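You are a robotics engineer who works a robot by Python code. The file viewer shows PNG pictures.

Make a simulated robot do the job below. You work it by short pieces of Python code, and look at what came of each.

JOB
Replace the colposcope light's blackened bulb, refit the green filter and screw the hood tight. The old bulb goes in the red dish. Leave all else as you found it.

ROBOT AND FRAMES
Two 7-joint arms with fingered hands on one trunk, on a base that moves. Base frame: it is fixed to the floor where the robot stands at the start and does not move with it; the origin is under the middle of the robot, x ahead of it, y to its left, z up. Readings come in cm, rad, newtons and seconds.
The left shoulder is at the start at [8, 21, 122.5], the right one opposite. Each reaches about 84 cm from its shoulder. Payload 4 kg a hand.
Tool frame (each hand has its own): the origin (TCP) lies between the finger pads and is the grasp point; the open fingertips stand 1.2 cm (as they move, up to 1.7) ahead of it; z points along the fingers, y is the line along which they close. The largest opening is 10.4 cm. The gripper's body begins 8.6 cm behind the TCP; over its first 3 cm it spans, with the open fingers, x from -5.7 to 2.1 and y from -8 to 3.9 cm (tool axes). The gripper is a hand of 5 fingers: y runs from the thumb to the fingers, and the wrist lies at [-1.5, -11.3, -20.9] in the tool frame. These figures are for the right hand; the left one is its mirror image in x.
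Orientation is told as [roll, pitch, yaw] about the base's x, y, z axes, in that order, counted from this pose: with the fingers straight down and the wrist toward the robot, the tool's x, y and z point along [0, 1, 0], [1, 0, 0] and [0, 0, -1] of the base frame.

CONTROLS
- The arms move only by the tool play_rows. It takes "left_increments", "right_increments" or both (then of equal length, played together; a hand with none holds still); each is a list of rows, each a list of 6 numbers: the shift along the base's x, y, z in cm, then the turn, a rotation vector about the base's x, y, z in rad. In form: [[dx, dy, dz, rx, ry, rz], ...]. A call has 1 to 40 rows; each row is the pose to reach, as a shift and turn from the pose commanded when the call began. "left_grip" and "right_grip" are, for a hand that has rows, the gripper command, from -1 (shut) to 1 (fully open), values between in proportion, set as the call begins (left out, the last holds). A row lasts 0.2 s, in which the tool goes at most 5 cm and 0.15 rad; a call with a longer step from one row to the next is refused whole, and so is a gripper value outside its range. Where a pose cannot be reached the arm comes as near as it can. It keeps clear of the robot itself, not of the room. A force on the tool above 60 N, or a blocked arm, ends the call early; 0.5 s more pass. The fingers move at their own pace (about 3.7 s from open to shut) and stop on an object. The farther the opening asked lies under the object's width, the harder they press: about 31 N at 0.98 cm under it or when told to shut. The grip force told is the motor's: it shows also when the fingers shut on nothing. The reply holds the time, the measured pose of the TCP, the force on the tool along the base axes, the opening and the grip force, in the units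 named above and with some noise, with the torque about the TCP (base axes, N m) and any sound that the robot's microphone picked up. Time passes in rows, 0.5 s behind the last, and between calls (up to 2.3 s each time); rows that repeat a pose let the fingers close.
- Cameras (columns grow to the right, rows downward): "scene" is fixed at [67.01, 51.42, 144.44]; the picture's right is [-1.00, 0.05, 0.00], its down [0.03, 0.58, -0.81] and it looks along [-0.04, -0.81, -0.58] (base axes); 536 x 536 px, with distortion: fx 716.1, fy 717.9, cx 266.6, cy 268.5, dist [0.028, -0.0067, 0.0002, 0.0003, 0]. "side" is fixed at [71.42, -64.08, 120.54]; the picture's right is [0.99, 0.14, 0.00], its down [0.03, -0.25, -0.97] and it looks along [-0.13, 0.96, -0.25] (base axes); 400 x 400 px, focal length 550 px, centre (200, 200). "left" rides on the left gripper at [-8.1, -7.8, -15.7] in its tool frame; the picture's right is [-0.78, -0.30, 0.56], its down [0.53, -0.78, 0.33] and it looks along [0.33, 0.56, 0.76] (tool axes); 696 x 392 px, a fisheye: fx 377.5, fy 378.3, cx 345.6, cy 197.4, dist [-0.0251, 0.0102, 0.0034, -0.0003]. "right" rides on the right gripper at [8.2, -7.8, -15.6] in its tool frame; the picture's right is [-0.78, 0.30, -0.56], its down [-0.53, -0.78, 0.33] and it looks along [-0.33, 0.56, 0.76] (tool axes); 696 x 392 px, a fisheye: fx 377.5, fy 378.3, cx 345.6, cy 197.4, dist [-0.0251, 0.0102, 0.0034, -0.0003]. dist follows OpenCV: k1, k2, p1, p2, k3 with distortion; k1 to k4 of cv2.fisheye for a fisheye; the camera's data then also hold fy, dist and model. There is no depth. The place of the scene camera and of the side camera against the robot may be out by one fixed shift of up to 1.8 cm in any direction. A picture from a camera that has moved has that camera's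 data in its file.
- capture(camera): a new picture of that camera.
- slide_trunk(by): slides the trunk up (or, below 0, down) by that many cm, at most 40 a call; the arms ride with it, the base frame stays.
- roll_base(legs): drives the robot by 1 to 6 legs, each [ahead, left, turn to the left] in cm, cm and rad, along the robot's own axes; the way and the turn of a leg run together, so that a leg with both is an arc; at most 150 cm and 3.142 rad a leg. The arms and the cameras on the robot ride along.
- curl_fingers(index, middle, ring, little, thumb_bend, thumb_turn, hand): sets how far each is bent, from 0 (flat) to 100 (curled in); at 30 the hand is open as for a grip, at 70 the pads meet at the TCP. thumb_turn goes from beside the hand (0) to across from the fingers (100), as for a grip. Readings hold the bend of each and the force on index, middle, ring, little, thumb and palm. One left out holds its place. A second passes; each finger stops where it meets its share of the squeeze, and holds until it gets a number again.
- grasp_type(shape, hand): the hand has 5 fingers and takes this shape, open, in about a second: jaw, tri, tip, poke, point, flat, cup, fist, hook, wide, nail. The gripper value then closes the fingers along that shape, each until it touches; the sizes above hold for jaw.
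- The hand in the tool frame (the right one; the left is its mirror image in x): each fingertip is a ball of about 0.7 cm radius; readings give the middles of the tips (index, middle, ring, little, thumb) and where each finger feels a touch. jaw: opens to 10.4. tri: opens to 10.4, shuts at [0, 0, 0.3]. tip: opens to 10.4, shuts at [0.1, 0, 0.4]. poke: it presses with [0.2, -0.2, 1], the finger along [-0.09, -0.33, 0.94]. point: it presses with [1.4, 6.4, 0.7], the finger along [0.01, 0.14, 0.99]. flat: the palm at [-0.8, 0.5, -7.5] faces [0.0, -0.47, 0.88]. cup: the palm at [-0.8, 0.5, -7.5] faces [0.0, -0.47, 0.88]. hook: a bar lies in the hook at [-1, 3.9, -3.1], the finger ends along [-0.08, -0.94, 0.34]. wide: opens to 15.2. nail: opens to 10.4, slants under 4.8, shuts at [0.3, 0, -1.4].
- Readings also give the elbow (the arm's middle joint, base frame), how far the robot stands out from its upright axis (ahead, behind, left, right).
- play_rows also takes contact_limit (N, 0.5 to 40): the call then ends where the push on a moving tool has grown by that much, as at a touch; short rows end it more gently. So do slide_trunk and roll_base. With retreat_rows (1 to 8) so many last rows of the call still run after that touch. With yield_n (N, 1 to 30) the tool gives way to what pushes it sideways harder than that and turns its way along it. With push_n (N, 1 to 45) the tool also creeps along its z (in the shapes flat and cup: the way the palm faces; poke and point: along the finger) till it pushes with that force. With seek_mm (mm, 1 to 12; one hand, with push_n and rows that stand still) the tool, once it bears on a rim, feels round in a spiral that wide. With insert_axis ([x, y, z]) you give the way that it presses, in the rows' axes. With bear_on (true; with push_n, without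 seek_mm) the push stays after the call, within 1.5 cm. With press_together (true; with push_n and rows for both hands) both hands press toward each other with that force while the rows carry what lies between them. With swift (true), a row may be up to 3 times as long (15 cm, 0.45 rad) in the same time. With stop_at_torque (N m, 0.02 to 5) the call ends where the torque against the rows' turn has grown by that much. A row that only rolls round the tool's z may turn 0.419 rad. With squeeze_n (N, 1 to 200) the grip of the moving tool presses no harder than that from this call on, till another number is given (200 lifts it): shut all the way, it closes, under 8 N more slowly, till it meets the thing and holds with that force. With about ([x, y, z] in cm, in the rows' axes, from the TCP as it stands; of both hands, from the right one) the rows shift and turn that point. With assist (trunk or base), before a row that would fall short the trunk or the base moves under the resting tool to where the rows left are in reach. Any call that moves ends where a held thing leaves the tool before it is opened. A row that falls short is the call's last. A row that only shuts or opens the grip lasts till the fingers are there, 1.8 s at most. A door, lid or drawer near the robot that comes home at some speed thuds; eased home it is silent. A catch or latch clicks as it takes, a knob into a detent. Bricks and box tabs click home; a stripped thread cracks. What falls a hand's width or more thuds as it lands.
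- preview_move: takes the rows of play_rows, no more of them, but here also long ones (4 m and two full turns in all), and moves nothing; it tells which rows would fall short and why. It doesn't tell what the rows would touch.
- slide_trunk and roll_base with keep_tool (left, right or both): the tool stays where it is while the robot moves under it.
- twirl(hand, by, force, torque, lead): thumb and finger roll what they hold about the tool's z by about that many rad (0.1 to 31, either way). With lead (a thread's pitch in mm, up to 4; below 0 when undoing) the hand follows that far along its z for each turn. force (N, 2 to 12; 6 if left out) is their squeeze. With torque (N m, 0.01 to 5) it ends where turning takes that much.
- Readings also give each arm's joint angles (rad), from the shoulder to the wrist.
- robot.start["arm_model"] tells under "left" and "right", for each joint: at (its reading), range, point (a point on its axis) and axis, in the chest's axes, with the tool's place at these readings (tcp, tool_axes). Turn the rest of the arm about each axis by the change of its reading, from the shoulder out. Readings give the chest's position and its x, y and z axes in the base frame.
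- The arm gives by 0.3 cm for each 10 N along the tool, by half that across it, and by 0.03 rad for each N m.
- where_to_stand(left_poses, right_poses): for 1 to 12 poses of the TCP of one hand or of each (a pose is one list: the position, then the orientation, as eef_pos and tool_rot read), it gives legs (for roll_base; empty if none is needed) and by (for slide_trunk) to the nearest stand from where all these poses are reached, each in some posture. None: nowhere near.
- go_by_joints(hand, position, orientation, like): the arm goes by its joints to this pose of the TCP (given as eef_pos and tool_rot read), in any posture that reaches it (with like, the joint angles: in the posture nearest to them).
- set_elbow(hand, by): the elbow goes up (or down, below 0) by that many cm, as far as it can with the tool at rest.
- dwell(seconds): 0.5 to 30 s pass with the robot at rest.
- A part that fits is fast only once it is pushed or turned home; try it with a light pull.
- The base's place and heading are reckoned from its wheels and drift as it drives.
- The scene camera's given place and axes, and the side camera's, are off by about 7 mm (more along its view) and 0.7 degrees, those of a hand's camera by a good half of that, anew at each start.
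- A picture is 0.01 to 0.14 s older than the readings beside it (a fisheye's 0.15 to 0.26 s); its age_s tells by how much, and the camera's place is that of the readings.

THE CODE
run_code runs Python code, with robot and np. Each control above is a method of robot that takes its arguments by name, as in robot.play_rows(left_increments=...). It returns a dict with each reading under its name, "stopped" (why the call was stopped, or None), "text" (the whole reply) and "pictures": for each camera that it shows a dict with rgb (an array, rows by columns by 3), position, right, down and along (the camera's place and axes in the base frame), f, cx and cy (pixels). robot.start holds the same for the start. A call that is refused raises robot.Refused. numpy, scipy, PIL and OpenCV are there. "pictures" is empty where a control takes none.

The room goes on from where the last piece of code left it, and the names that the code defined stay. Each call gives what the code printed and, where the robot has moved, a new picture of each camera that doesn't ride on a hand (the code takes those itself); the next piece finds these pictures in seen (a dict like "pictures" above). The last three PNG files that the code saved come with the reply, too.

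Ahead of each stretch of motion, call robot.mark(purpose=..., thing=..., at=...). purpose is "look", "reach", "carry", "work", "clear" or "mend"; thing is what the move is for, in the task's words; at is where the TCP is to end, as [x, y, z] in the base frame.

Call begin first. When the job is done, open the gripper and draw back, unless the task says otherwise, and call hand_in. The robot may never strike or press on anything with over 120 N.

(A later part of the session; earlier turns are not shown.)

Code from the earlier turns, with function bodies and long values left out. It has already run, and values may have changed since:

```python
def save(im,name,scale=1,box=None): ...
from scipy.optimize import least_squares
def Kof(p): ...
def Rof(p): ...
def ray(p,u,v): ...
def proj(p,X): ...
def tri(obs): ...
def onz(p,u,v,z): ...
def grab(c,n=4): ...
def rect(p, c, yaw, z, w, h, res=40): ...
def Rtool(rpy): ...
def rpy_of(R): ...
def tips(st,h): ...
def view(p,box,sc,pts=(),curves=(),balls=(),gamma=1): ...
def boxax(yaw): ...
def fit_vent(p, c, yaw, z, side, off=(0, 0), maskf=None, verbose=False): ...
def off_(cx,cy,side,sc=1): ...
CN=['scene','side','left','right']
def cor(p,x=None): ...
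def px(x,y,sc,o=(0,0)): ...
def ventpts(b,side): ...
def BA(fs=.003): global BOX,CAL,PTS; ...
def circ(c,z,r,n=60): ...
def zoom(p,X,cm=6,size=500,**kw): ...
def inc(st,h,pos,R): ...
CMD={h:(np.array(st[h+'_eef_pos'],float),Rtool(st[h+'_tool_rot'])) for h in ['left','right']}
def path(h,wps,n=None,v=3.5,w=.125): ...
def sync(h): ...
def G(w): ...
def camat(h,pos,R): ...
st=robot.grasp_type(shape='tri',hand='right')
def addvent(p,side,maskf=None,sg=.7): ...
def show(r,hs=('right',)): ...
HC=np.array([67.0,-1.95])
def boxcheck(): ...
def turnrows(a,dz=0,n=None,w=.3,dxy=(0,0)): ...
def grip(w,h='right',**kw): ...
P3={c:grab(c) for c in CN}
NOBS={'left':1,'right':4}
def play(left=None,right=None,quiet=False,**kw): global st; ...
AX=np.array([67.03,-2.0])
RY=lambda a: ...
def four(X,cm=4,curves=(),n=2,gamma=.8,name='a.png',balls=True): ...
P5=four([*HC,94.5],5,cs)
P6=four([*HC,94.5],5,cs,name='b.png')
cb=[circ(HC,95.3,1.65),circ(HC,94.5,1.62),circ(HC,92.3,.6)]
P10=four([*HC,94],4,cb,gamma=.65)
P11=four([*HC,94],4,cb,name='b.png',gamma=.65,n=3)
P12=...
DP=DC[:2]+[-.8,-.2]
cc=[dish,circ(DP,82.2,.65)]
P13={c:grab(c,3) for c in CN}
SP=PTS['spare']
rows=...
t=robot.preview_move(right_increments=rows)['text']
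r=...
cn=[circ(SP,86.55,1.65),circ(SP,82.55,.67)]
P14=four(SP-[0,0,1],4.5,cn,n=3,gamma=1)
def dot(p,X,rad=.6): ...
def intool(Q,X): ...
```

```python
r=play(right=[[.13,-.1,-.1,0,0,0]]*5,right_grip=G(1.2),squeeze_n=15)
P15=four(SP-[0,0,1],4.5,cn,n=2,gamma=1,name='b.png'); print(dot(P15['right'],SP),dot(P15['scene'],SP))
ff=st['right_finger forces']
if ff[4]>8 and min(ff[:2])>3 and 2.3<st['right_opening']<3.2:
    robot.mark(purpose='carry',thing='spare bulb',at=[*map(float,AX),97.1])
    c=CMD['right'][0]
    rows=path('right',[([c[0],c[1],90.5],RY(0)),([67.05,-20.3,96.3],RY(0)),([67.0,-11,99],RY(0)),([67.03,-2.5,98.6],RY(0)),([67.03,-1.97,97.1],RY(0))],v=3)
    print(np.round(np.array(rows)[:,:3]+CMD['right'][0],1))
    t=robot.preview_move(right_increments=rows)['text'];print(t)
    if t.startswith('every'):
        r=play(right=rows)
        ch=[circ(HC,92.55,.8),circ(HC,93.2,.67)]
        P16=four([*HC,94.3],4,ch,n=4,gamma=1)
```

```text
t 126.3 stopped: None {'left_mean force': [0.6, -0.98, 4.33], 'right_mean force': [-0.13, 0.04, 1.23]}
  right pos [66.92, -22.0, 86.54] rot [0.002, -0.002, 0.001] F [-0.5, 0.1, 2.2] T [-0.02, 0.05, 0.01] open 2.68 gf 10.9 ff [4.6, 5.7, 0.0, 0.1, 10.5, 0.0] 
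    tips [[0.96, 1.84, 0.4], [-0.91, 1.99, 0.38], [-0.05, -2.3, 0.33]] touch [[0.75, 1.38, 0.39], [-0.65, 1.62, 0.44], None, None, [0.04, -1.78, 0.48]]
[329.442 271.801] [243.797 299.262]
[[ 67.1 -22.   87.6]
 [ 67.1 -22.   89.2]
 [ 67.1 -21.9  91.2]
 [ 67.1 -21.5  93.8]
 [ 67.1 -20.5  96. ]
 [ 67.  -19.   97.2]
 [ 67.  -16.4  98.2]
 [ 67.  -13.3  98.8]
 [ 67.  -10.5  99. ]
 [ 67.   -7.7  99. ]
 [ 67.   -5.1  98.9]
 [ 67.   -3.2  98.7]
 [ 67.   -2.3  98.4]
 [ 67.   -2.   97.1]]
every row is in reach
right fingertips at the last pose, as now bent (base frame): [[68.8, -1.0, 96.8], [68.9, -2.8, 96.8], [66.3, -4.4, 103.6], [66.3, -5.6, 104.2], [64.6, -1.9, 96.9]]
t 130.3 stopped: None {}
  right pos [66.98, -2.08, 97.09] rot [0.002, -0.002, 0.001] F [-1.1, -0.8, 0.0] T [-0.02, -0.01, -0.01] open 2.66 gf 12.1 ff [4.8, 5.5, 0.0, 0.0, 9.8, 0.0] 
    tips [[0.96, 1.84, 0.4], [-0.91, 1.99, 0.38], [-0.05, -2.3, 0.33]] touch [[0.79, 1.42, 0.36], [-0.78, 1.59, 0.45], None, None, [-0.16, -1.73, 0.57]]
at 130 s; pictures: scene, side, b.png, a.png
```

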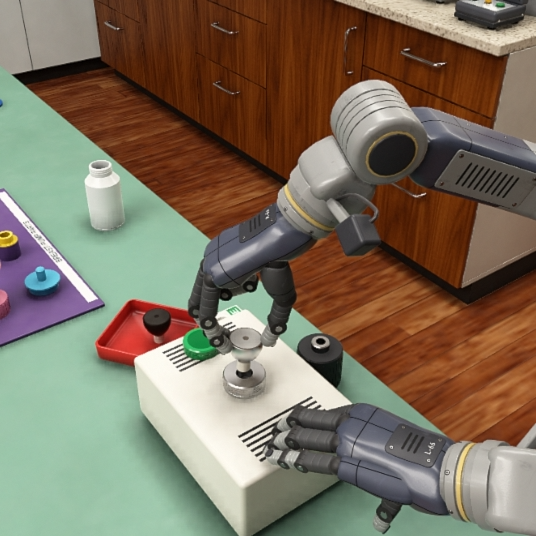

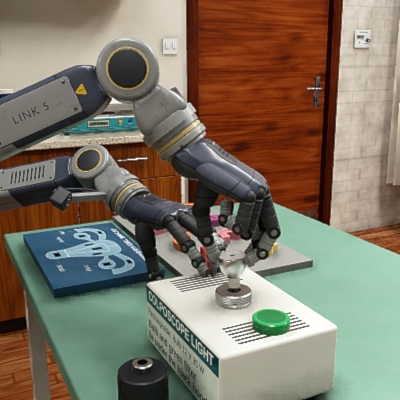

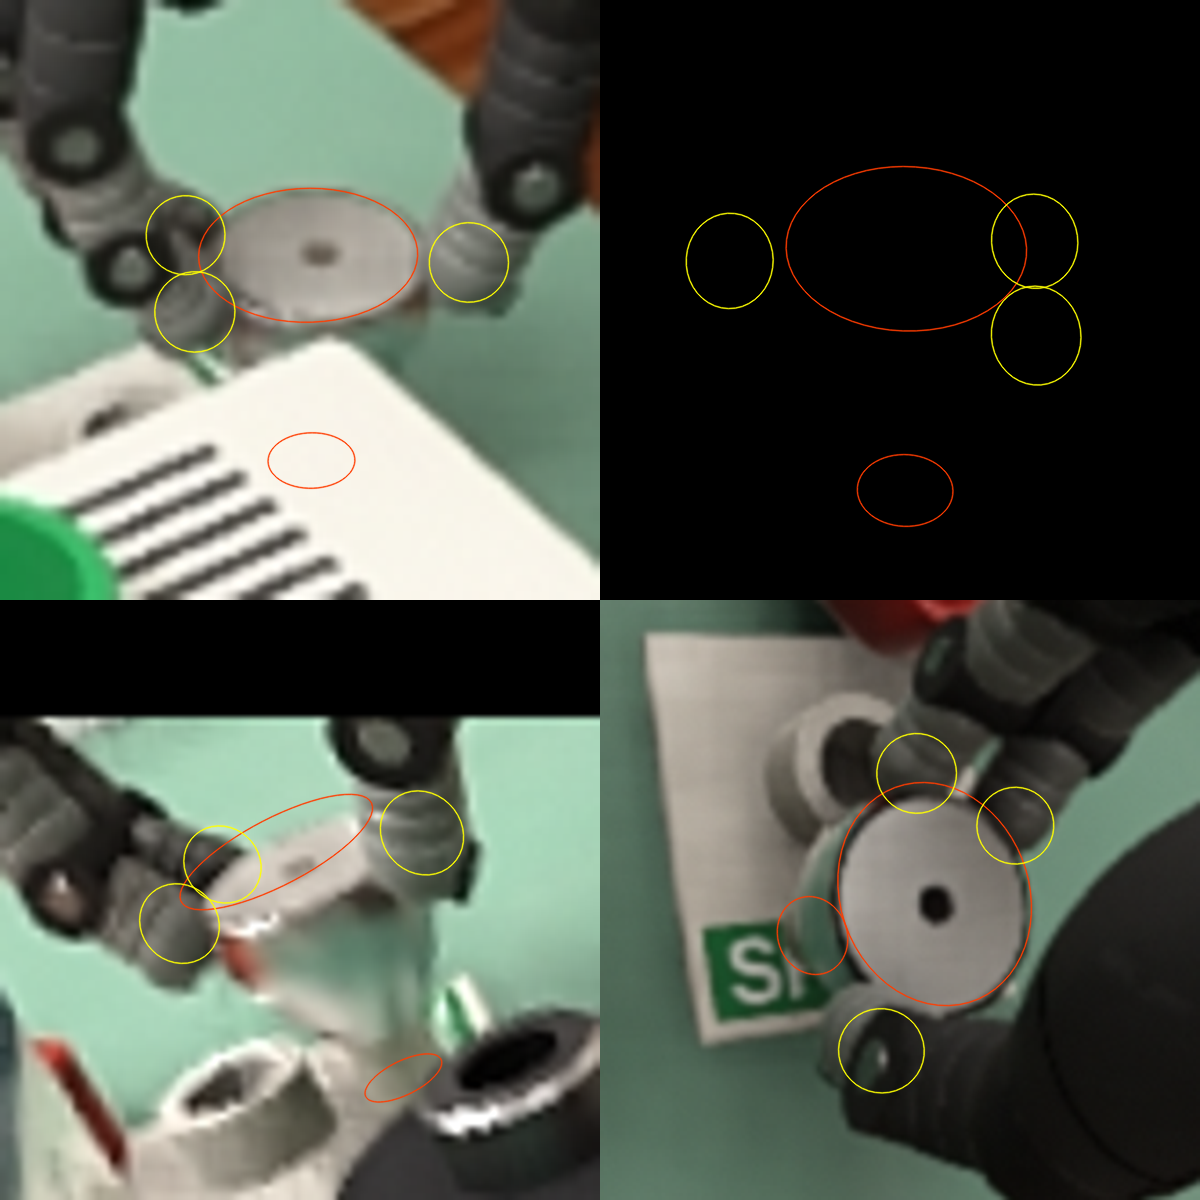

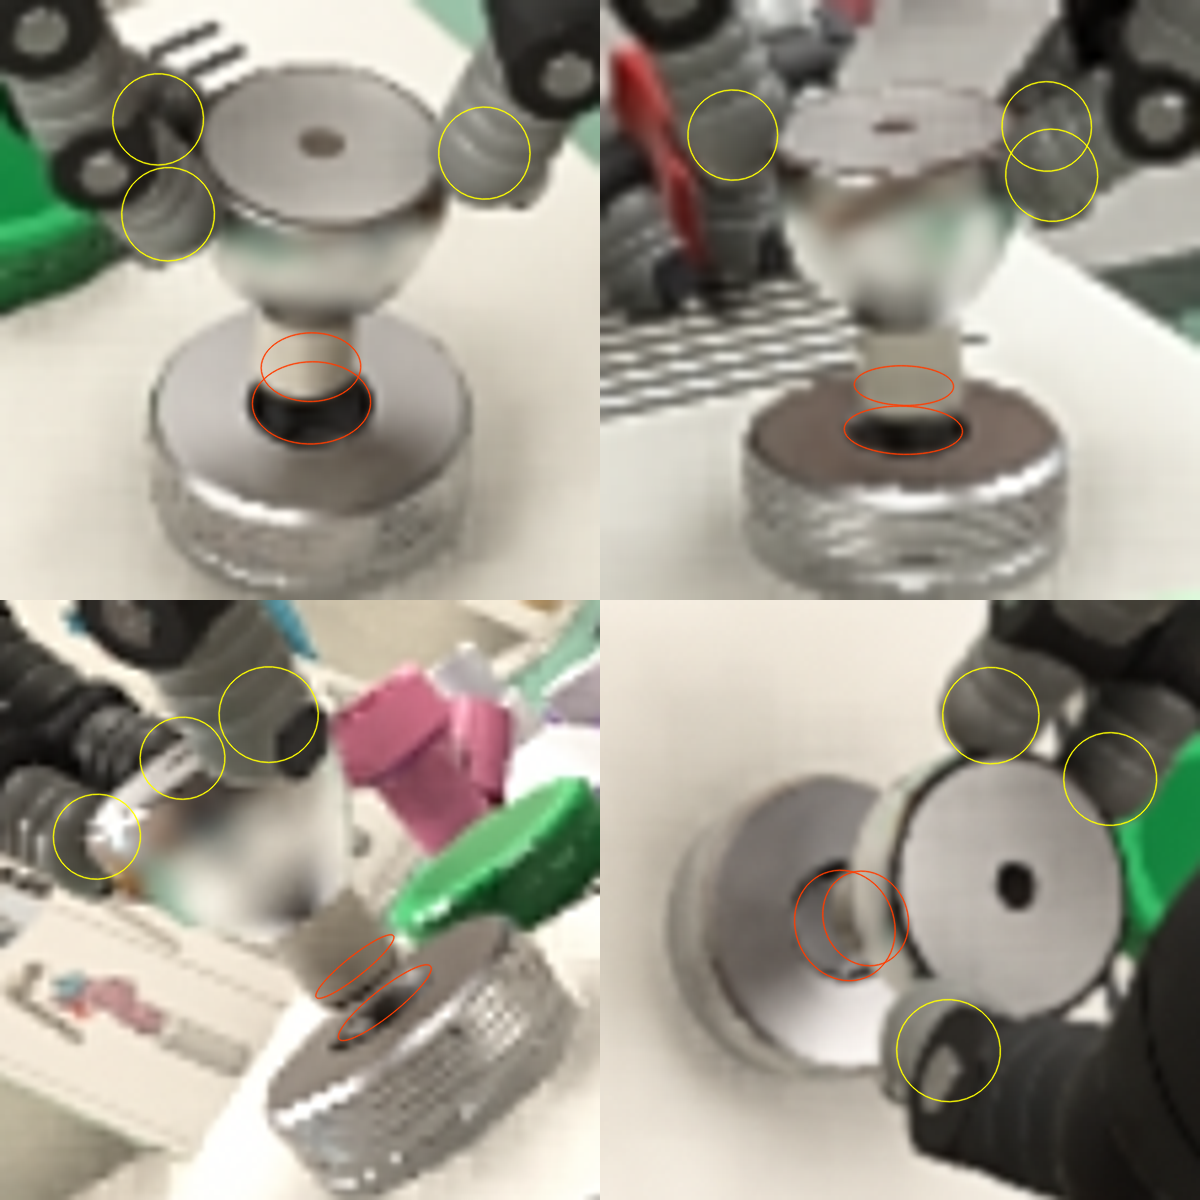

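```python
Xg=[66.85,-2.05,97.0]
ob=[(cor(P16[c]),*dot(P16[c],Xg,.5 if c!='side' else .35)) for c in ('scene','side','right')]
print([o[1:] for o in ob],tri(ob),tri(ob[:2]))
ob0=[(cor(P10[c]),*dot(P10[c],[*HC,95.35],.5 if c!='side' else .3)) for c in ('scene','side','right')]
print([o[1:] for o in ob0],tri(ob0),tri(ob0[:2]))
chh=[circ(HC+[.02,0],92.55,.82),circ(HC+[.08,-.15],93.07,.68)]
a=[zoom(cor(P16[c]),[*HC,93.3],2,600,curves=chh) for c in CN[:3]]
b=[zoom(cor(P16[c]),[*HC,93.3],2,600) for c in CN[:3]]
save(np.vstack([np.hstack(a),np.hstack(b)]),'a.png')
```

```text
[(np.float64(245.29799778896944), np.float64(337.69500061417517)), (np.float64(231.78364534508407), np.float64(254.99630918633696)), (np.float64(329.15571580193006), np.float64(272.1558148937772))] (array([66.84, -2.12, 96.96]), [0.02, 0.01, 0.03]) (array([66.83, -2.14, 96.96]), [0.0, 0.0])
[(np.float64(243.5376472423463), np.float64(351.29921531211573)), (np.float64(233.0494070050986), np.float64(267.37084349368206)), (np.float64(332.6428353264573), np.float64(265.4864741677044))] (array([67.04, -1.94, 95.37]), [0.02, 0.06, 0.08]) (array([67.  , -1.97, 95.35]), [0.01, 0.01])
at 130 s; pictures: a.png
```

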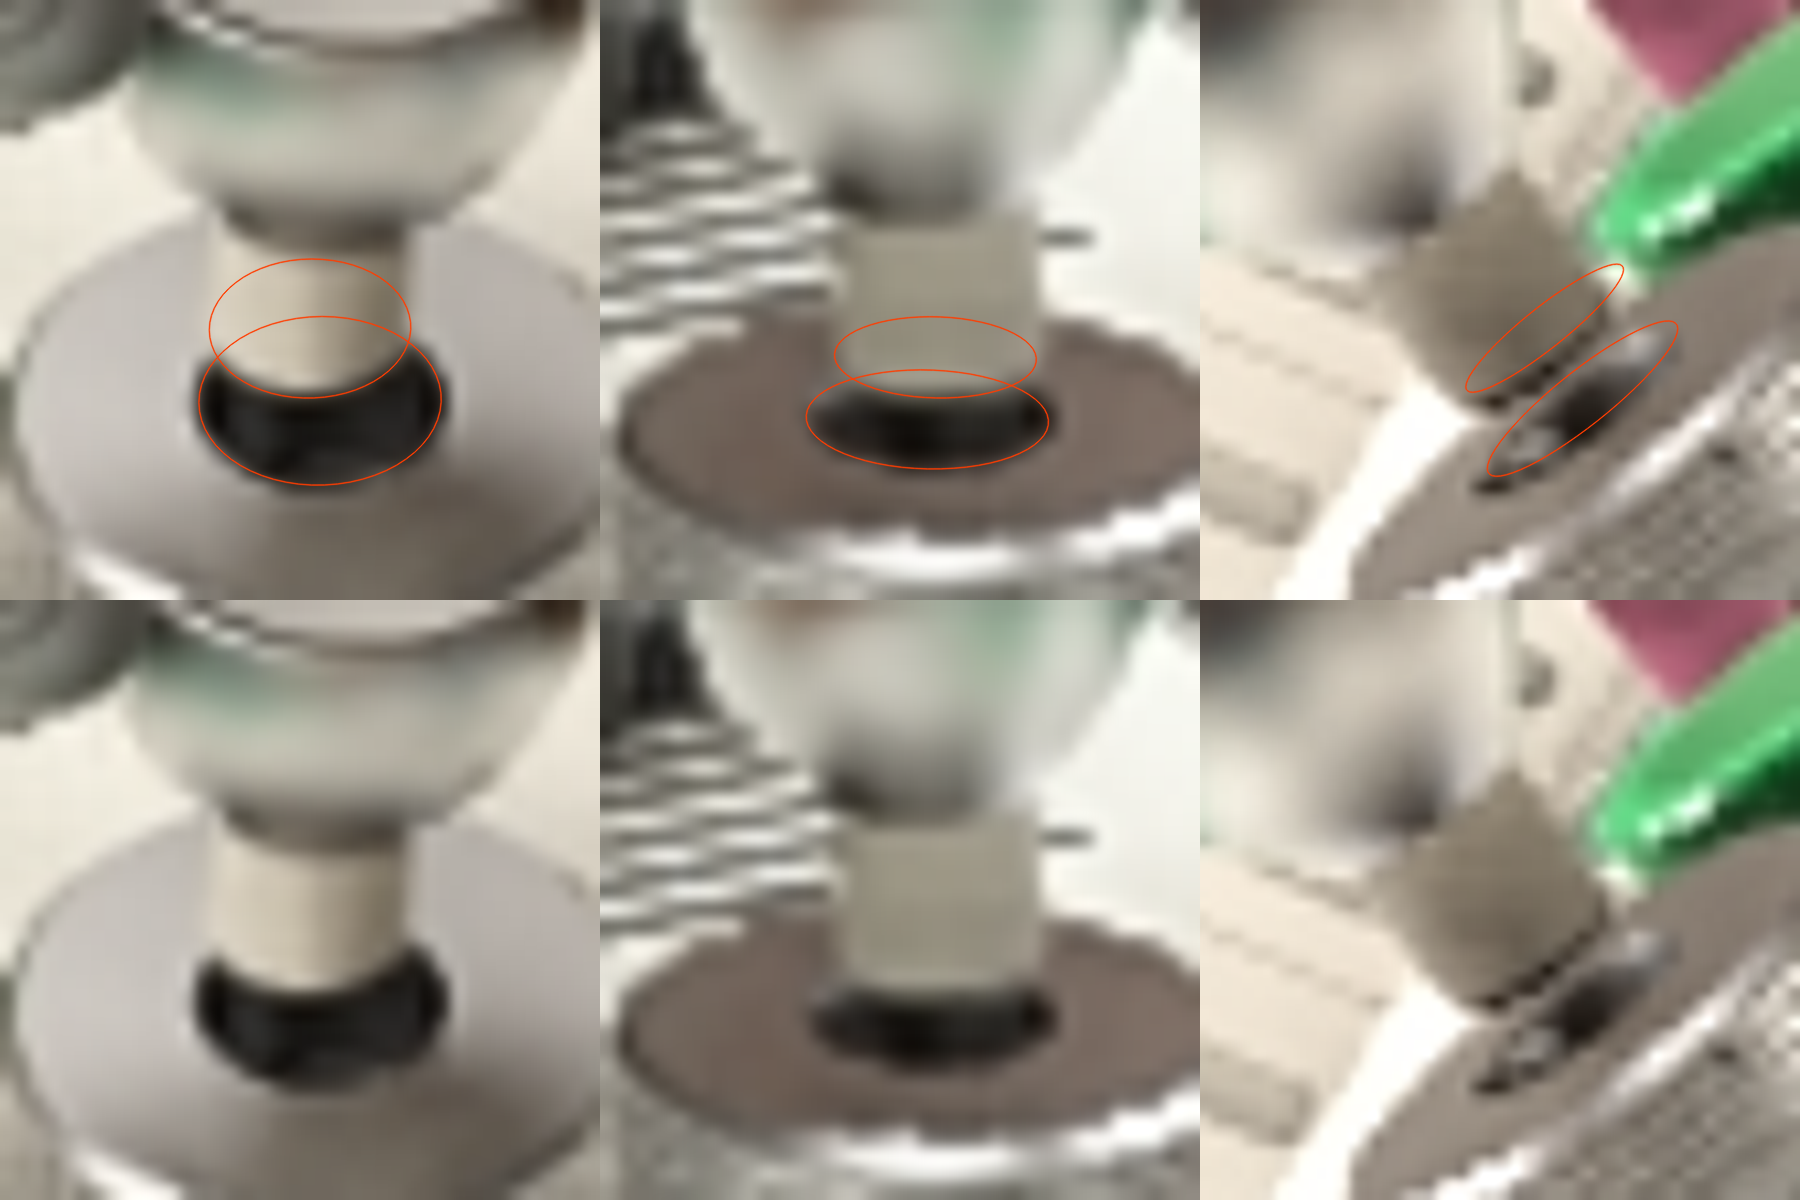

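```python
robot.mark(purpose='work',thing='spare bulb (into the socket)',at=[67.15,-1.93,95.45])
rows=[[.1,.09,-.05,0,.035,0],[.17,.15,-.2,0,.06,0]]+[[.17,.15,-z,0,.06,0] for z in np.arange(.4,1.95,.19)]
r=play(right=rows,contact_limit=8); print(r['text'][:200])
P17=four([*HC,94],4,cb,n=4,gamma=1)
def top(Q,Xg):
    ob=[(cor(Q[c]),*dot(Q[c],Xg,.5 if c!='side' else .35)) for c in ('scene','side')]
    return tri(ob)
print(top(P17,[*HC,st['right_eef_pos'][2]-.1]))
```

```text
t 133.0 stopped: None {}
  right pos [67.16, -1.89, 95.49] rot [0.002, 0.048, 0.002] F [1.0, 0.1, 2.0] T [0.0, -0.03, 0.0] open 2.54 gf 15.4 ff [6.3, 7.2, 0.0, 0.0, 11.7, 0.0] 
    tips [[0.96, 1.84, 0.4], [-0.79, 2.09, 0.43], [-0.05, -2.3, 0.33]] touch [[0.68, 1.43, 0.37], [-0.57, 1.64, 0.46], None, None, [-0.03, -1.74, 0.5]]
time: 133.0
left_eef_pos: [58.86, 8.58, 89.19]
left_tool_rot: [0.001, -0.519, -0.593]
left_wrist_force: [-0.7, -0.4, 4.2]
left_ft_torque: [-0.11, -0.16, -0.03]
left_opening: 10.15
left_grasp_force: 0.
(array([66.91, -1.92, 95.37]), [0.0, 0.0])
at 133 s; pictures: scene, side, a.png
```

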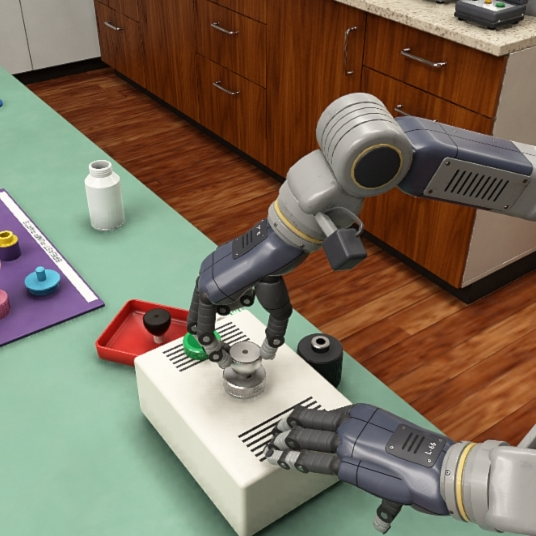

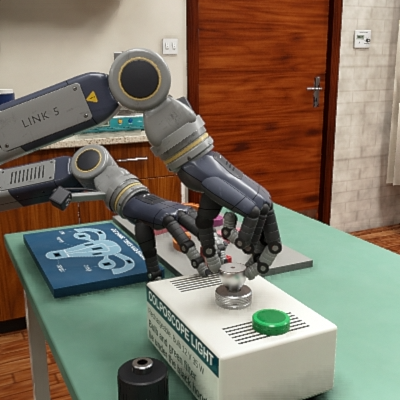

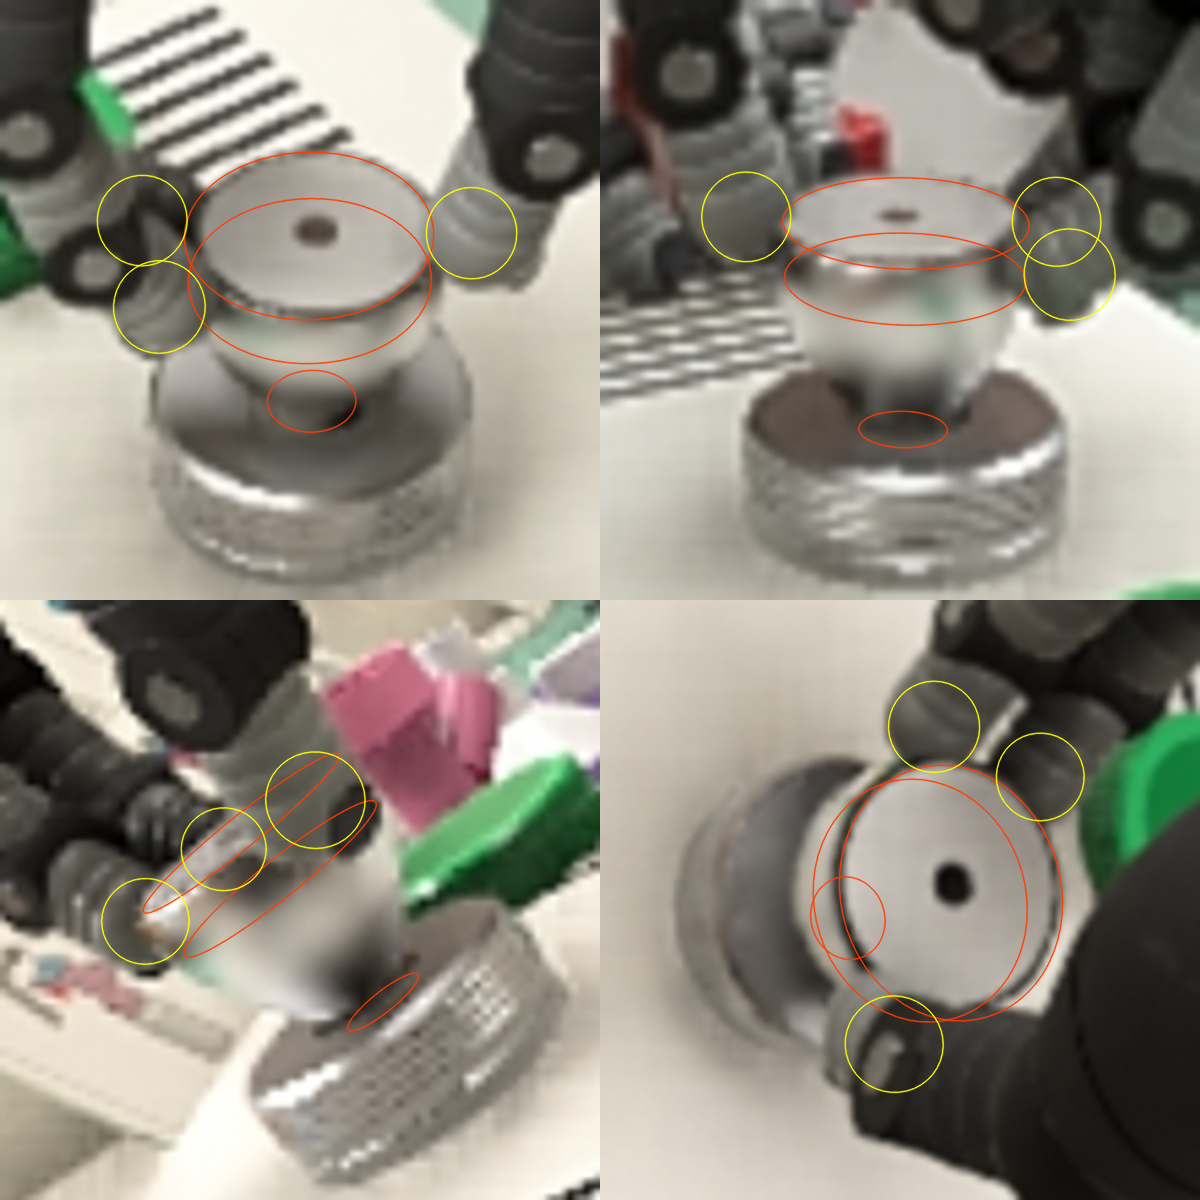

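```python
robot.mark(purpose='work',thing='spare bulb (press home)',at=[67.2,-1.93,95.3])
rows=[[.06,-.02,-z,0,0,0] for z in (.12,.24,.34,.42)]
r=play(right=rows,contact_limit=10); print(r['text'])
P18=four([*HC,94],4,cb,n=4,gamma=1); print(top(P18,[*HC,95.35]))
```

```text
t 134.3 stopped: None {}
  right pos [67.12, -1.8, 95.49] rot [0.004, 0.046, 0.002] F [1.0, -0.4, 7.3] T [-0.03, 0.02, 0.0] open 2.57 gf 14.9 ff [7.9, 9.3, 0.0, 0.0, 15.4, 0.0] 
    tips [[0.84, 1.89, 0.37], [-0.86, 1.99, 0.48], [-0.05, -2.3, 0.33]] touch [[0.76, 1.51, 0.41], [-0.53, 1.66, 0.43], None, None, [0.06, -1.74, 0.36]]
time: 134.3
left_eef_pos: [58.87, 8.58, 89.17]
left_tool_rot: [0.001, -0.519, -0.593]
left_wrist_force: [0.9, -0.7, 4.0]
left_ft_torque: [-0.08, -0.1, -0.05]
left_opening: 10.11
left_grasp_force: 0.1
left_shape: jaw
left_bend: [35.0, 30.0, 30.0, 30.0, 30.0, 97.0]
left_finger forces: [3.6, 0.0, 0.0, 0.0, 0.0, 0.1]
left_fingertips: [[-0.55, 5.2, 0.48], [1.09, 5.93, 0.37], [2.76, 5.97, -0.04], [4.32, 5.71, -1.88], [0.04, -5.96, 0.19]]
left_touch: [[-0.63, 4.93, 0.91], -, -, -, -]
left_joint angles: [0.007, 0.265, -0.002, 1.524, 0.756, -0.853, -0.819]
left_elbow: [14.04, 20.99, 93.43]
right_eef_pos: [67.12, -1.8, 95.49]
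right_tool_rot: [0.004, 0.046, 0.002]
right_wrist_force: [1.0, -0.4, 7.3]
right_ft_torque: [-0.03, 0.02, 0.0]
right_opening: 2.57
right_grasp_force: 14.9
right_shape: tri
right_bend: [61.0, 60.0, 100.0, 100.0, 59.0, 100.0]
right_finger forces: [7.9, 9.3, 0.0, 0.0, 15.4, 0.0]
right_fingertips: [[0.84, 1.89, 0.37], [-0.86, 1.99, 0.48], [-2.48, -0.39, -6.45], [-3.75, -0.65, -6.98], [-0.05, -2.3, 0.33]]
right_touch: [[0.76, 1.51, 0.41], [-0.53, 1.66, 0.43], -, -, [0.06, -1.74, 0.36]]
right_joint angles: [-0.435, 1.005, 0.199, 0.923, -0.326, -1.332, 0.258]
right_elbow: [29.86, -10.32, 104.85]
right joints allow a turn about the tool's z of: [0.873, -1.222]
trunk travel left (down, up): [-60.2, 23.8]
robot x, y, heading: [0.43, -0.02, 0.001]
stands out: [73.0, 27.0, 27.5, 29.5]
chest position: [0.23, 0.08, 122.65]
chest axes: [[1.0, 0.0, -0.0016], [0.0, 1.0, -0.0003], [0.0016, 0.0003, 1.0]]
(array([66.97, -1.91, 95.37]), [0.0, 0.0])
at 134 s; pictures: scene, side, a.png
```

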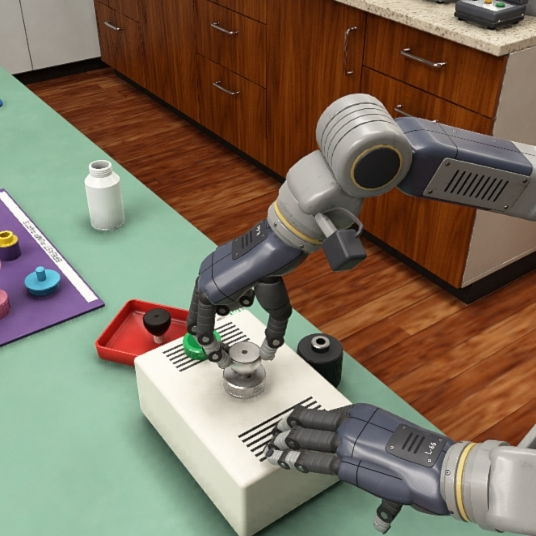

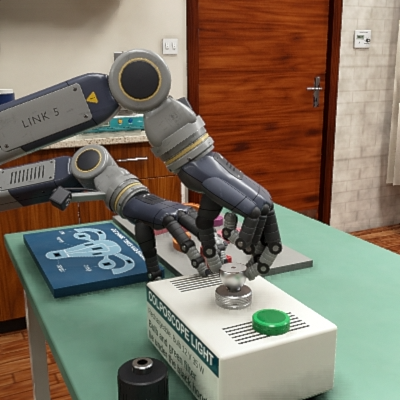

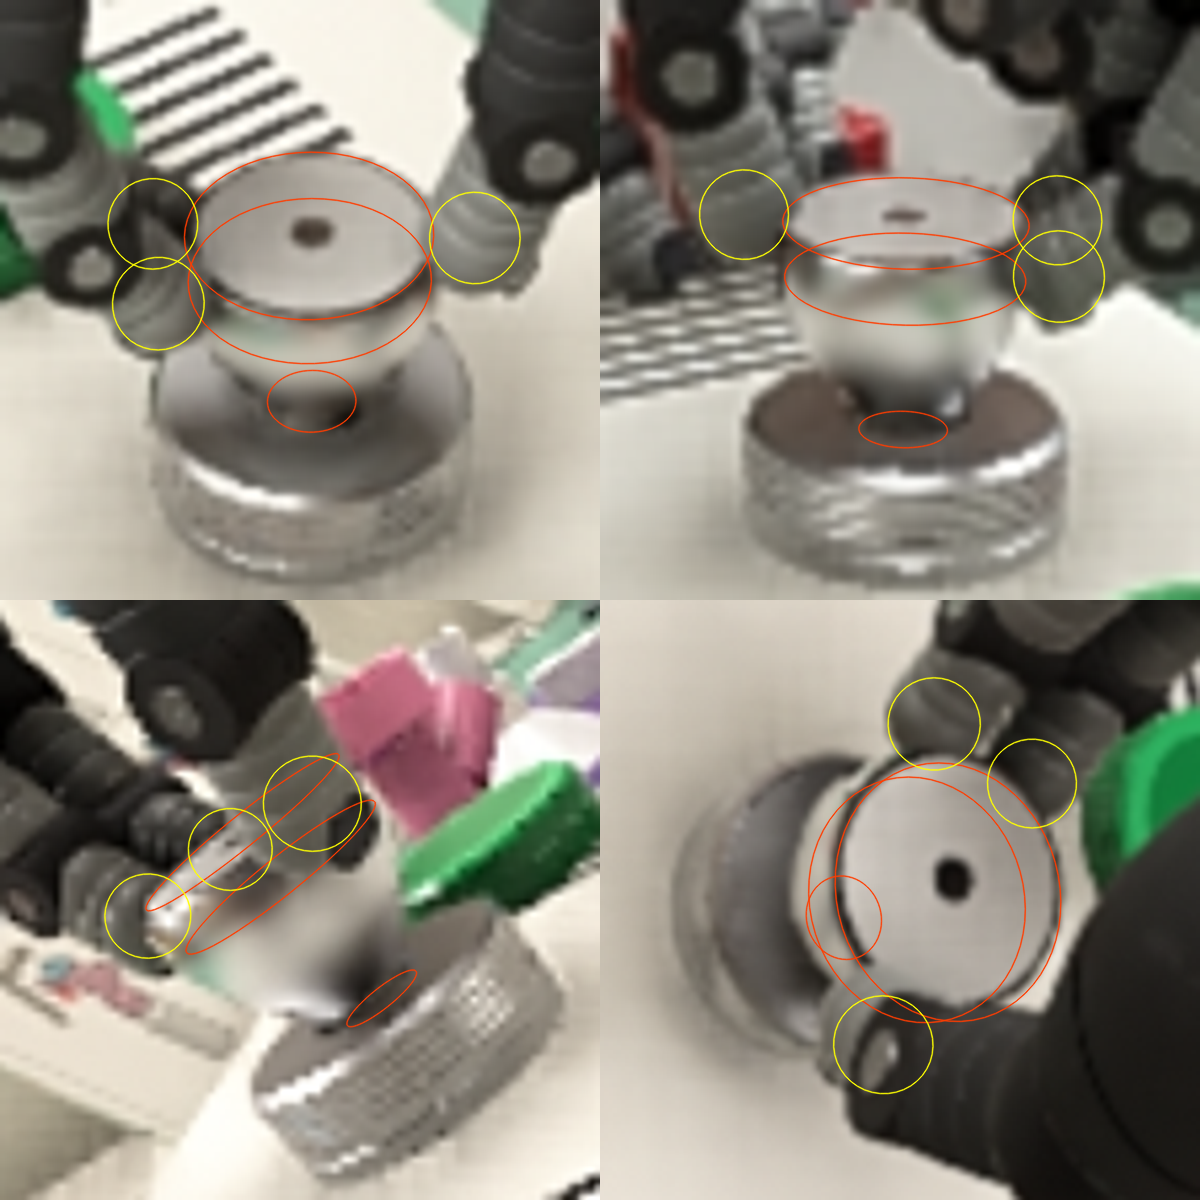

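```python
robot.mark(purpose='work',thing='spare bulb (press home, light pull)',at=[67.15,-1.9,95.7])
rows=[[0,-.03,z,0,0,0] for z in (-.15,-.3,-.3,.1,.45,.62,.72)]
r=play(right=rows); print([l for l in r['text'].split('\n') if not l.startswith(('left','right','chest','trunk','robot','stands'))])
P19=four([*HC,94],4,cb,n=4,gamma=1); print(top(P19,[*HC,95.45]), dot(P19['right'],[*HC,95.45]), dot(P18['right'],[*HC,95.35]))
print(dot(P11['right'],[66.85,-2,95.35]),dot(P12['right'],[66.85,-2,98.35]),top(P11,[66.85,-2,95.35]),top(P12,[66.8,-2,98.35]))
```

```text
t 136.2 stopped: None {}
  right pos [67.18, -2.06, 95.65] rot [0.002, 0.05, 0.003] F [-0.2, -0.5, 0.2] T [0.01, 0.04, 0.04] open 2.5 gf 15.5 ff [6.1, 7.5, 0.1, 0.1, 10.9, 0.1] 
    tips [[0.81, 1.74, 0.36], [-0.82, 1.92, 0.48], [-0.05, -2.3, 0.33]] touch [[0.72, 1.38, 0.35], [-0.6, 1.54, 0.5], None, None, [-0.09, -1.82, 0.53]]
['time: 136.2']
(array([66.85, -2.03, 95.42]), [0.0, 0.0]) [328.655 272.798] [329.291 271.588]
[331.888 267.207] [331.665 268.43 ] (array([66.81, -1.98, 95.39]), [0.01, 0.01]) (array([66.79, -2.03, 98.34]), [0.03, 0.03])
at 136 s; pictures: scene, side, a.png
```

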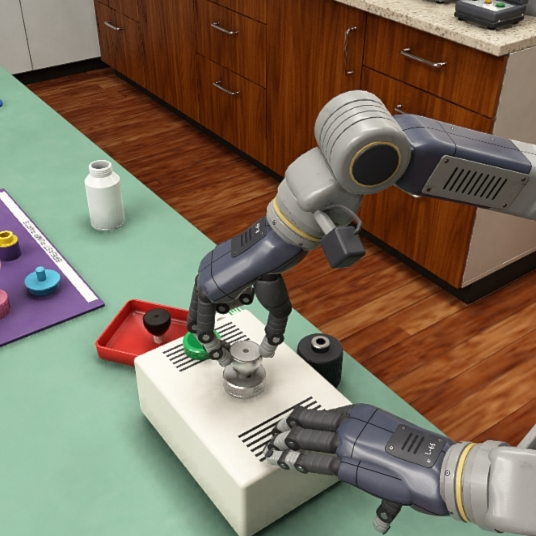

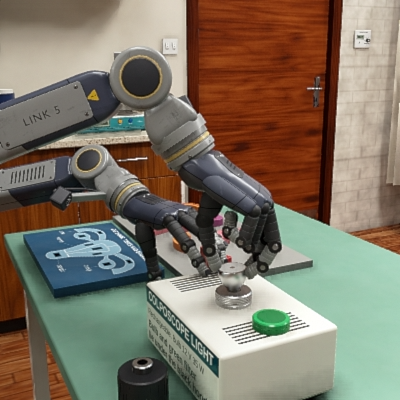

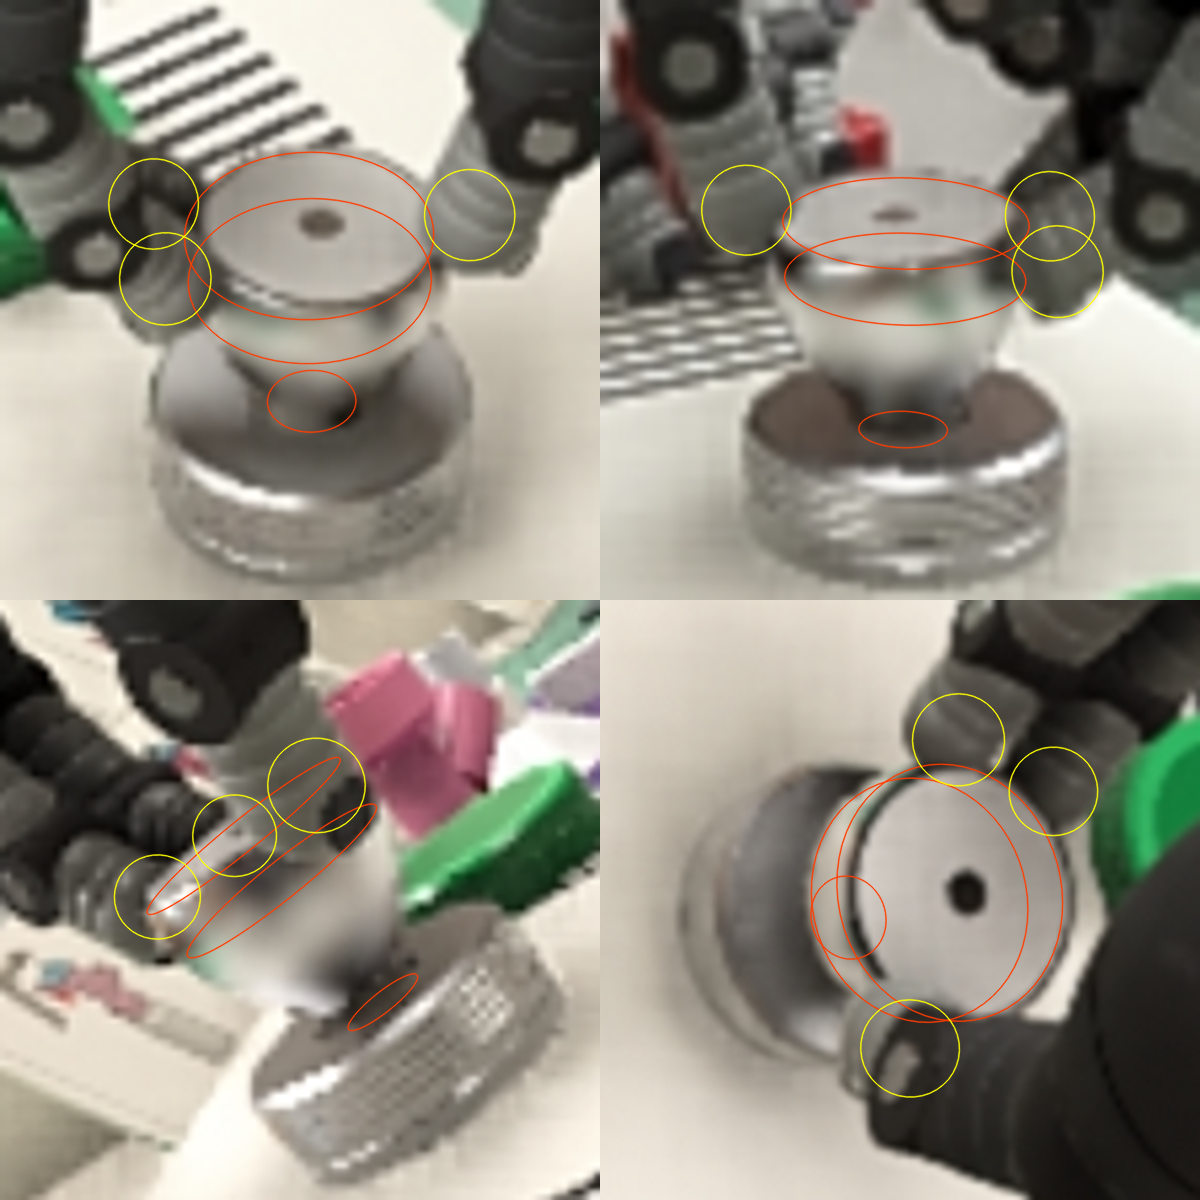

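```python
def glass(p,X,rad=1.95):
    q=cor(p); im=rect(q,X[:2],0,X[2],6,6,30); g=im.mean(2); yy,xx=np.mgrid[:180,:180]; c=np.array([89.5,89.5])
    th=np.linspace(0,2*np.pi,72,endpoint=False); rr=np.arange(1.2,1.95,.02)*30
    from scipy.ndimage import map_coordinates,gaussian_filter
    g=gaussian_filter(g,1.5)
    for it in range(4):
        pr=map_coordinates(g,[c[1]+np.outer(np.sin(th),rr),c[0]+np.outer(np.cos(th),rr)],order=1)
        k=np.gradient(pr,axis=1).argmax(1); E=c+np.c_[np.cos(th),np.sin(th)]*rr[k][:,None]
        s=least_squares(lambda x:np.linalg.norm(E-x[:2],axis=1)-x[2],[*c,48],loss='cauchy',f_scale=1); c=s.x[:2]
    a,b=(c+.5)/30-3; W=np.array([X[0]-b,X[1]-a,X[2]]); return (q,*proj(q,W)[0]),W,s.x[2]/30
gs=[glass(p,[71.6,-7.68,92.05]) for p in (P13['scene'],P10['side'],P13['right'])]
print([g[1:] for g in gs]); FT=tri([g[0] for g in gs[:2]]); print(FT)
gs=[glass(p,[*HC,95.9]) for p in (P3['scene'],P3['side'])]; print([g[1:] for g in gs]); F0=tri([g[0] for g in gs]); print('filter as found',F0)
robot.mark(purpose='work',thing='spare bulb (seat)',at=[67.2,-1.95,95.45])
r=play(right=[[.06,.03,-.2,0,0,0],[.1,.05,-.4,0,0,0]])
robot.mark(purpose='clear',thing='spare bulb',at=[67.2,-1.95,97.6])
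grip(5.6)
Q={c:grab(c,3) for c in ('scene','side')}; print('bulb top',top(Q,[*HC,95.35]))
```

```text
[(array([71.568, -7.874, 92.05 ]), np.float64(1.5950532767854757)), (array([71.49 , -7.306, 92.05 ]), np.float64(1.710686047767948)), (array([71.718, -7.829, 92.05 ]), np.float64(1.592683392692824))]
(array([71.52, -7.66, 92.23]), [0.03, 0.03])
[(array([66.965, -2.015, 95.9  ]), np.float64(1.5914365233182626)), (array([66.986, -1.809, 95.9  ]), np.float64(1.5938903122474053))]
filter as found (array([66.98, -1.95, 95.96]), [0.02, 0.02])
t 136.8 stopped: None {}
  right pos [67.17, -1.82, 95.5] rot [0.002, 0.05, 0.001] F [-2.3, -0.8, 5.1] T [-0.01, 0.13, -0.03] open 2.54 gf 14.9 ff [5.2, 7.6, 0.0, 0.1, 16.2, 0.0] 
    tips [[0.81, 1.83, 0.36], [-0.97, 1.92, 0.41], [-0.05, -2.3, 0.33]] touch [[0.73, 1.3, 0.44], [-0.74, 1.47, 0.44], None, None, [-0.05, -1.93, 0.64]]
t 139.3 stopped: None {'left_mean force': [-0.32, -0.44, 4.11], 'right_mean force': [-0.17, -0.24, 0.03]}
  right pos [67.18, -1.81, 95.5] rot [0.003, 0.058, 0.002] F [-0.3, -0.2, 0.5] T [0.02, 0.0, -0.02] open 5.56 gf 0.0 ff [0.0, 0.0, 0.1, 0.0, 0.1, 0.1] 
    tips [[0.88, 3.5, 0.43], [-0.88, 3.52, 0.37], [0.02, -3.61, 0.28]] touch None
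bulb top (array([67.06, -1.92, 95.37]), [0.0, 0.0])
at 139 s; pictures: scene, side
```

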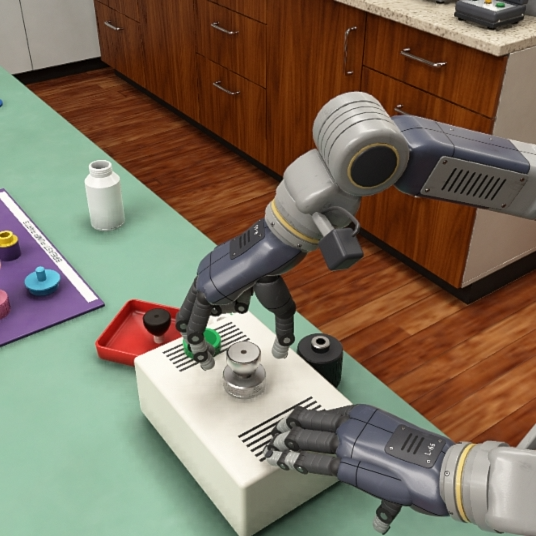

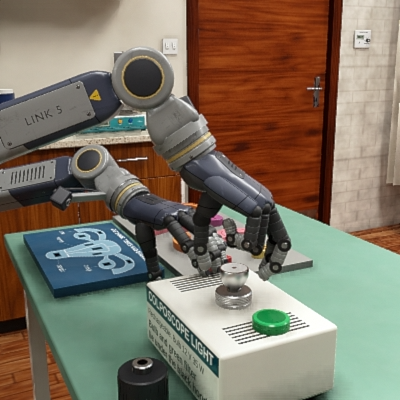

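```python
CMD['right']=(np.array([67.2,-1.86,95.42]),CMD['right'][1]); NOBS['right']=1
FP2=np.array([71.62,-7.68])
robot.mark(purpose='reach',thing='green filter',at=[*map(float,FP2),92.02])
rows=path('right',[([67.25,-1.95,97.3],Rtool([0,.04,0])),([70.6,-6.4,97.3],RY(0)),([*FP2,94.8],RY(0)),([*FP2,92.05],RY(0))],v=2.0)
print(np.round(np.array(rows)[:,:3]+CMD['right'][0],1))
r=play(right=rows)
cf=[circ(FT[0],92.23,1.6)]
P20=four([*FP2,92],4.5,cf,name='b.png')
print(glass(P20['right'],FT[0])[0][1:],glass(P5['right'],F0[0])[0][1:],glass(P6['right'],F0[0])[0][1:])
```

```text
[[67.2 -1.9 96.5]
 [67.3 -2.  97.3]
 [67.7 -2.6 97.3]
 [68.9 -4.1 97.3]
 [70.1 -5.8 97.3]
 [71.  -6.9 97. ]
 [71.6 -7.6 95.4]
 [71.6 -7.7 94. ]
 [71.6 -7.7 92.9]
 [71.6 -7.7 92. ]]
t 141.8 stopped: None {}
  right pos [71.71, -7.56, 92.03] rot [0.003, -0.007, 0.002] F [-0.3, 0.2, 3.7] T [-0.01, 0.01, -0.02] open 5.57 gf 0.0 ff [0.0, 1.8, 0.0, 0.0, 2.2, 0.0] 
    tips [[0.88, 3.5, 0.43], [-0.88, 3.52, 0.37], [0.02, -3.61, 0.28]] touch [None, [-1.21, 3.37, 1.2], None, None, [0.43, -4.17, 1.18]]
(np.float64(334.01752426526036), np.float64(271.52856447896147)) (np.float64(334.8030998615267), np.float64(266.30216021600086)) (np.float64(336.02950742478555), np.float64(269.46689419438906))
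at 142 s; pictures: scene, side, b.png
```

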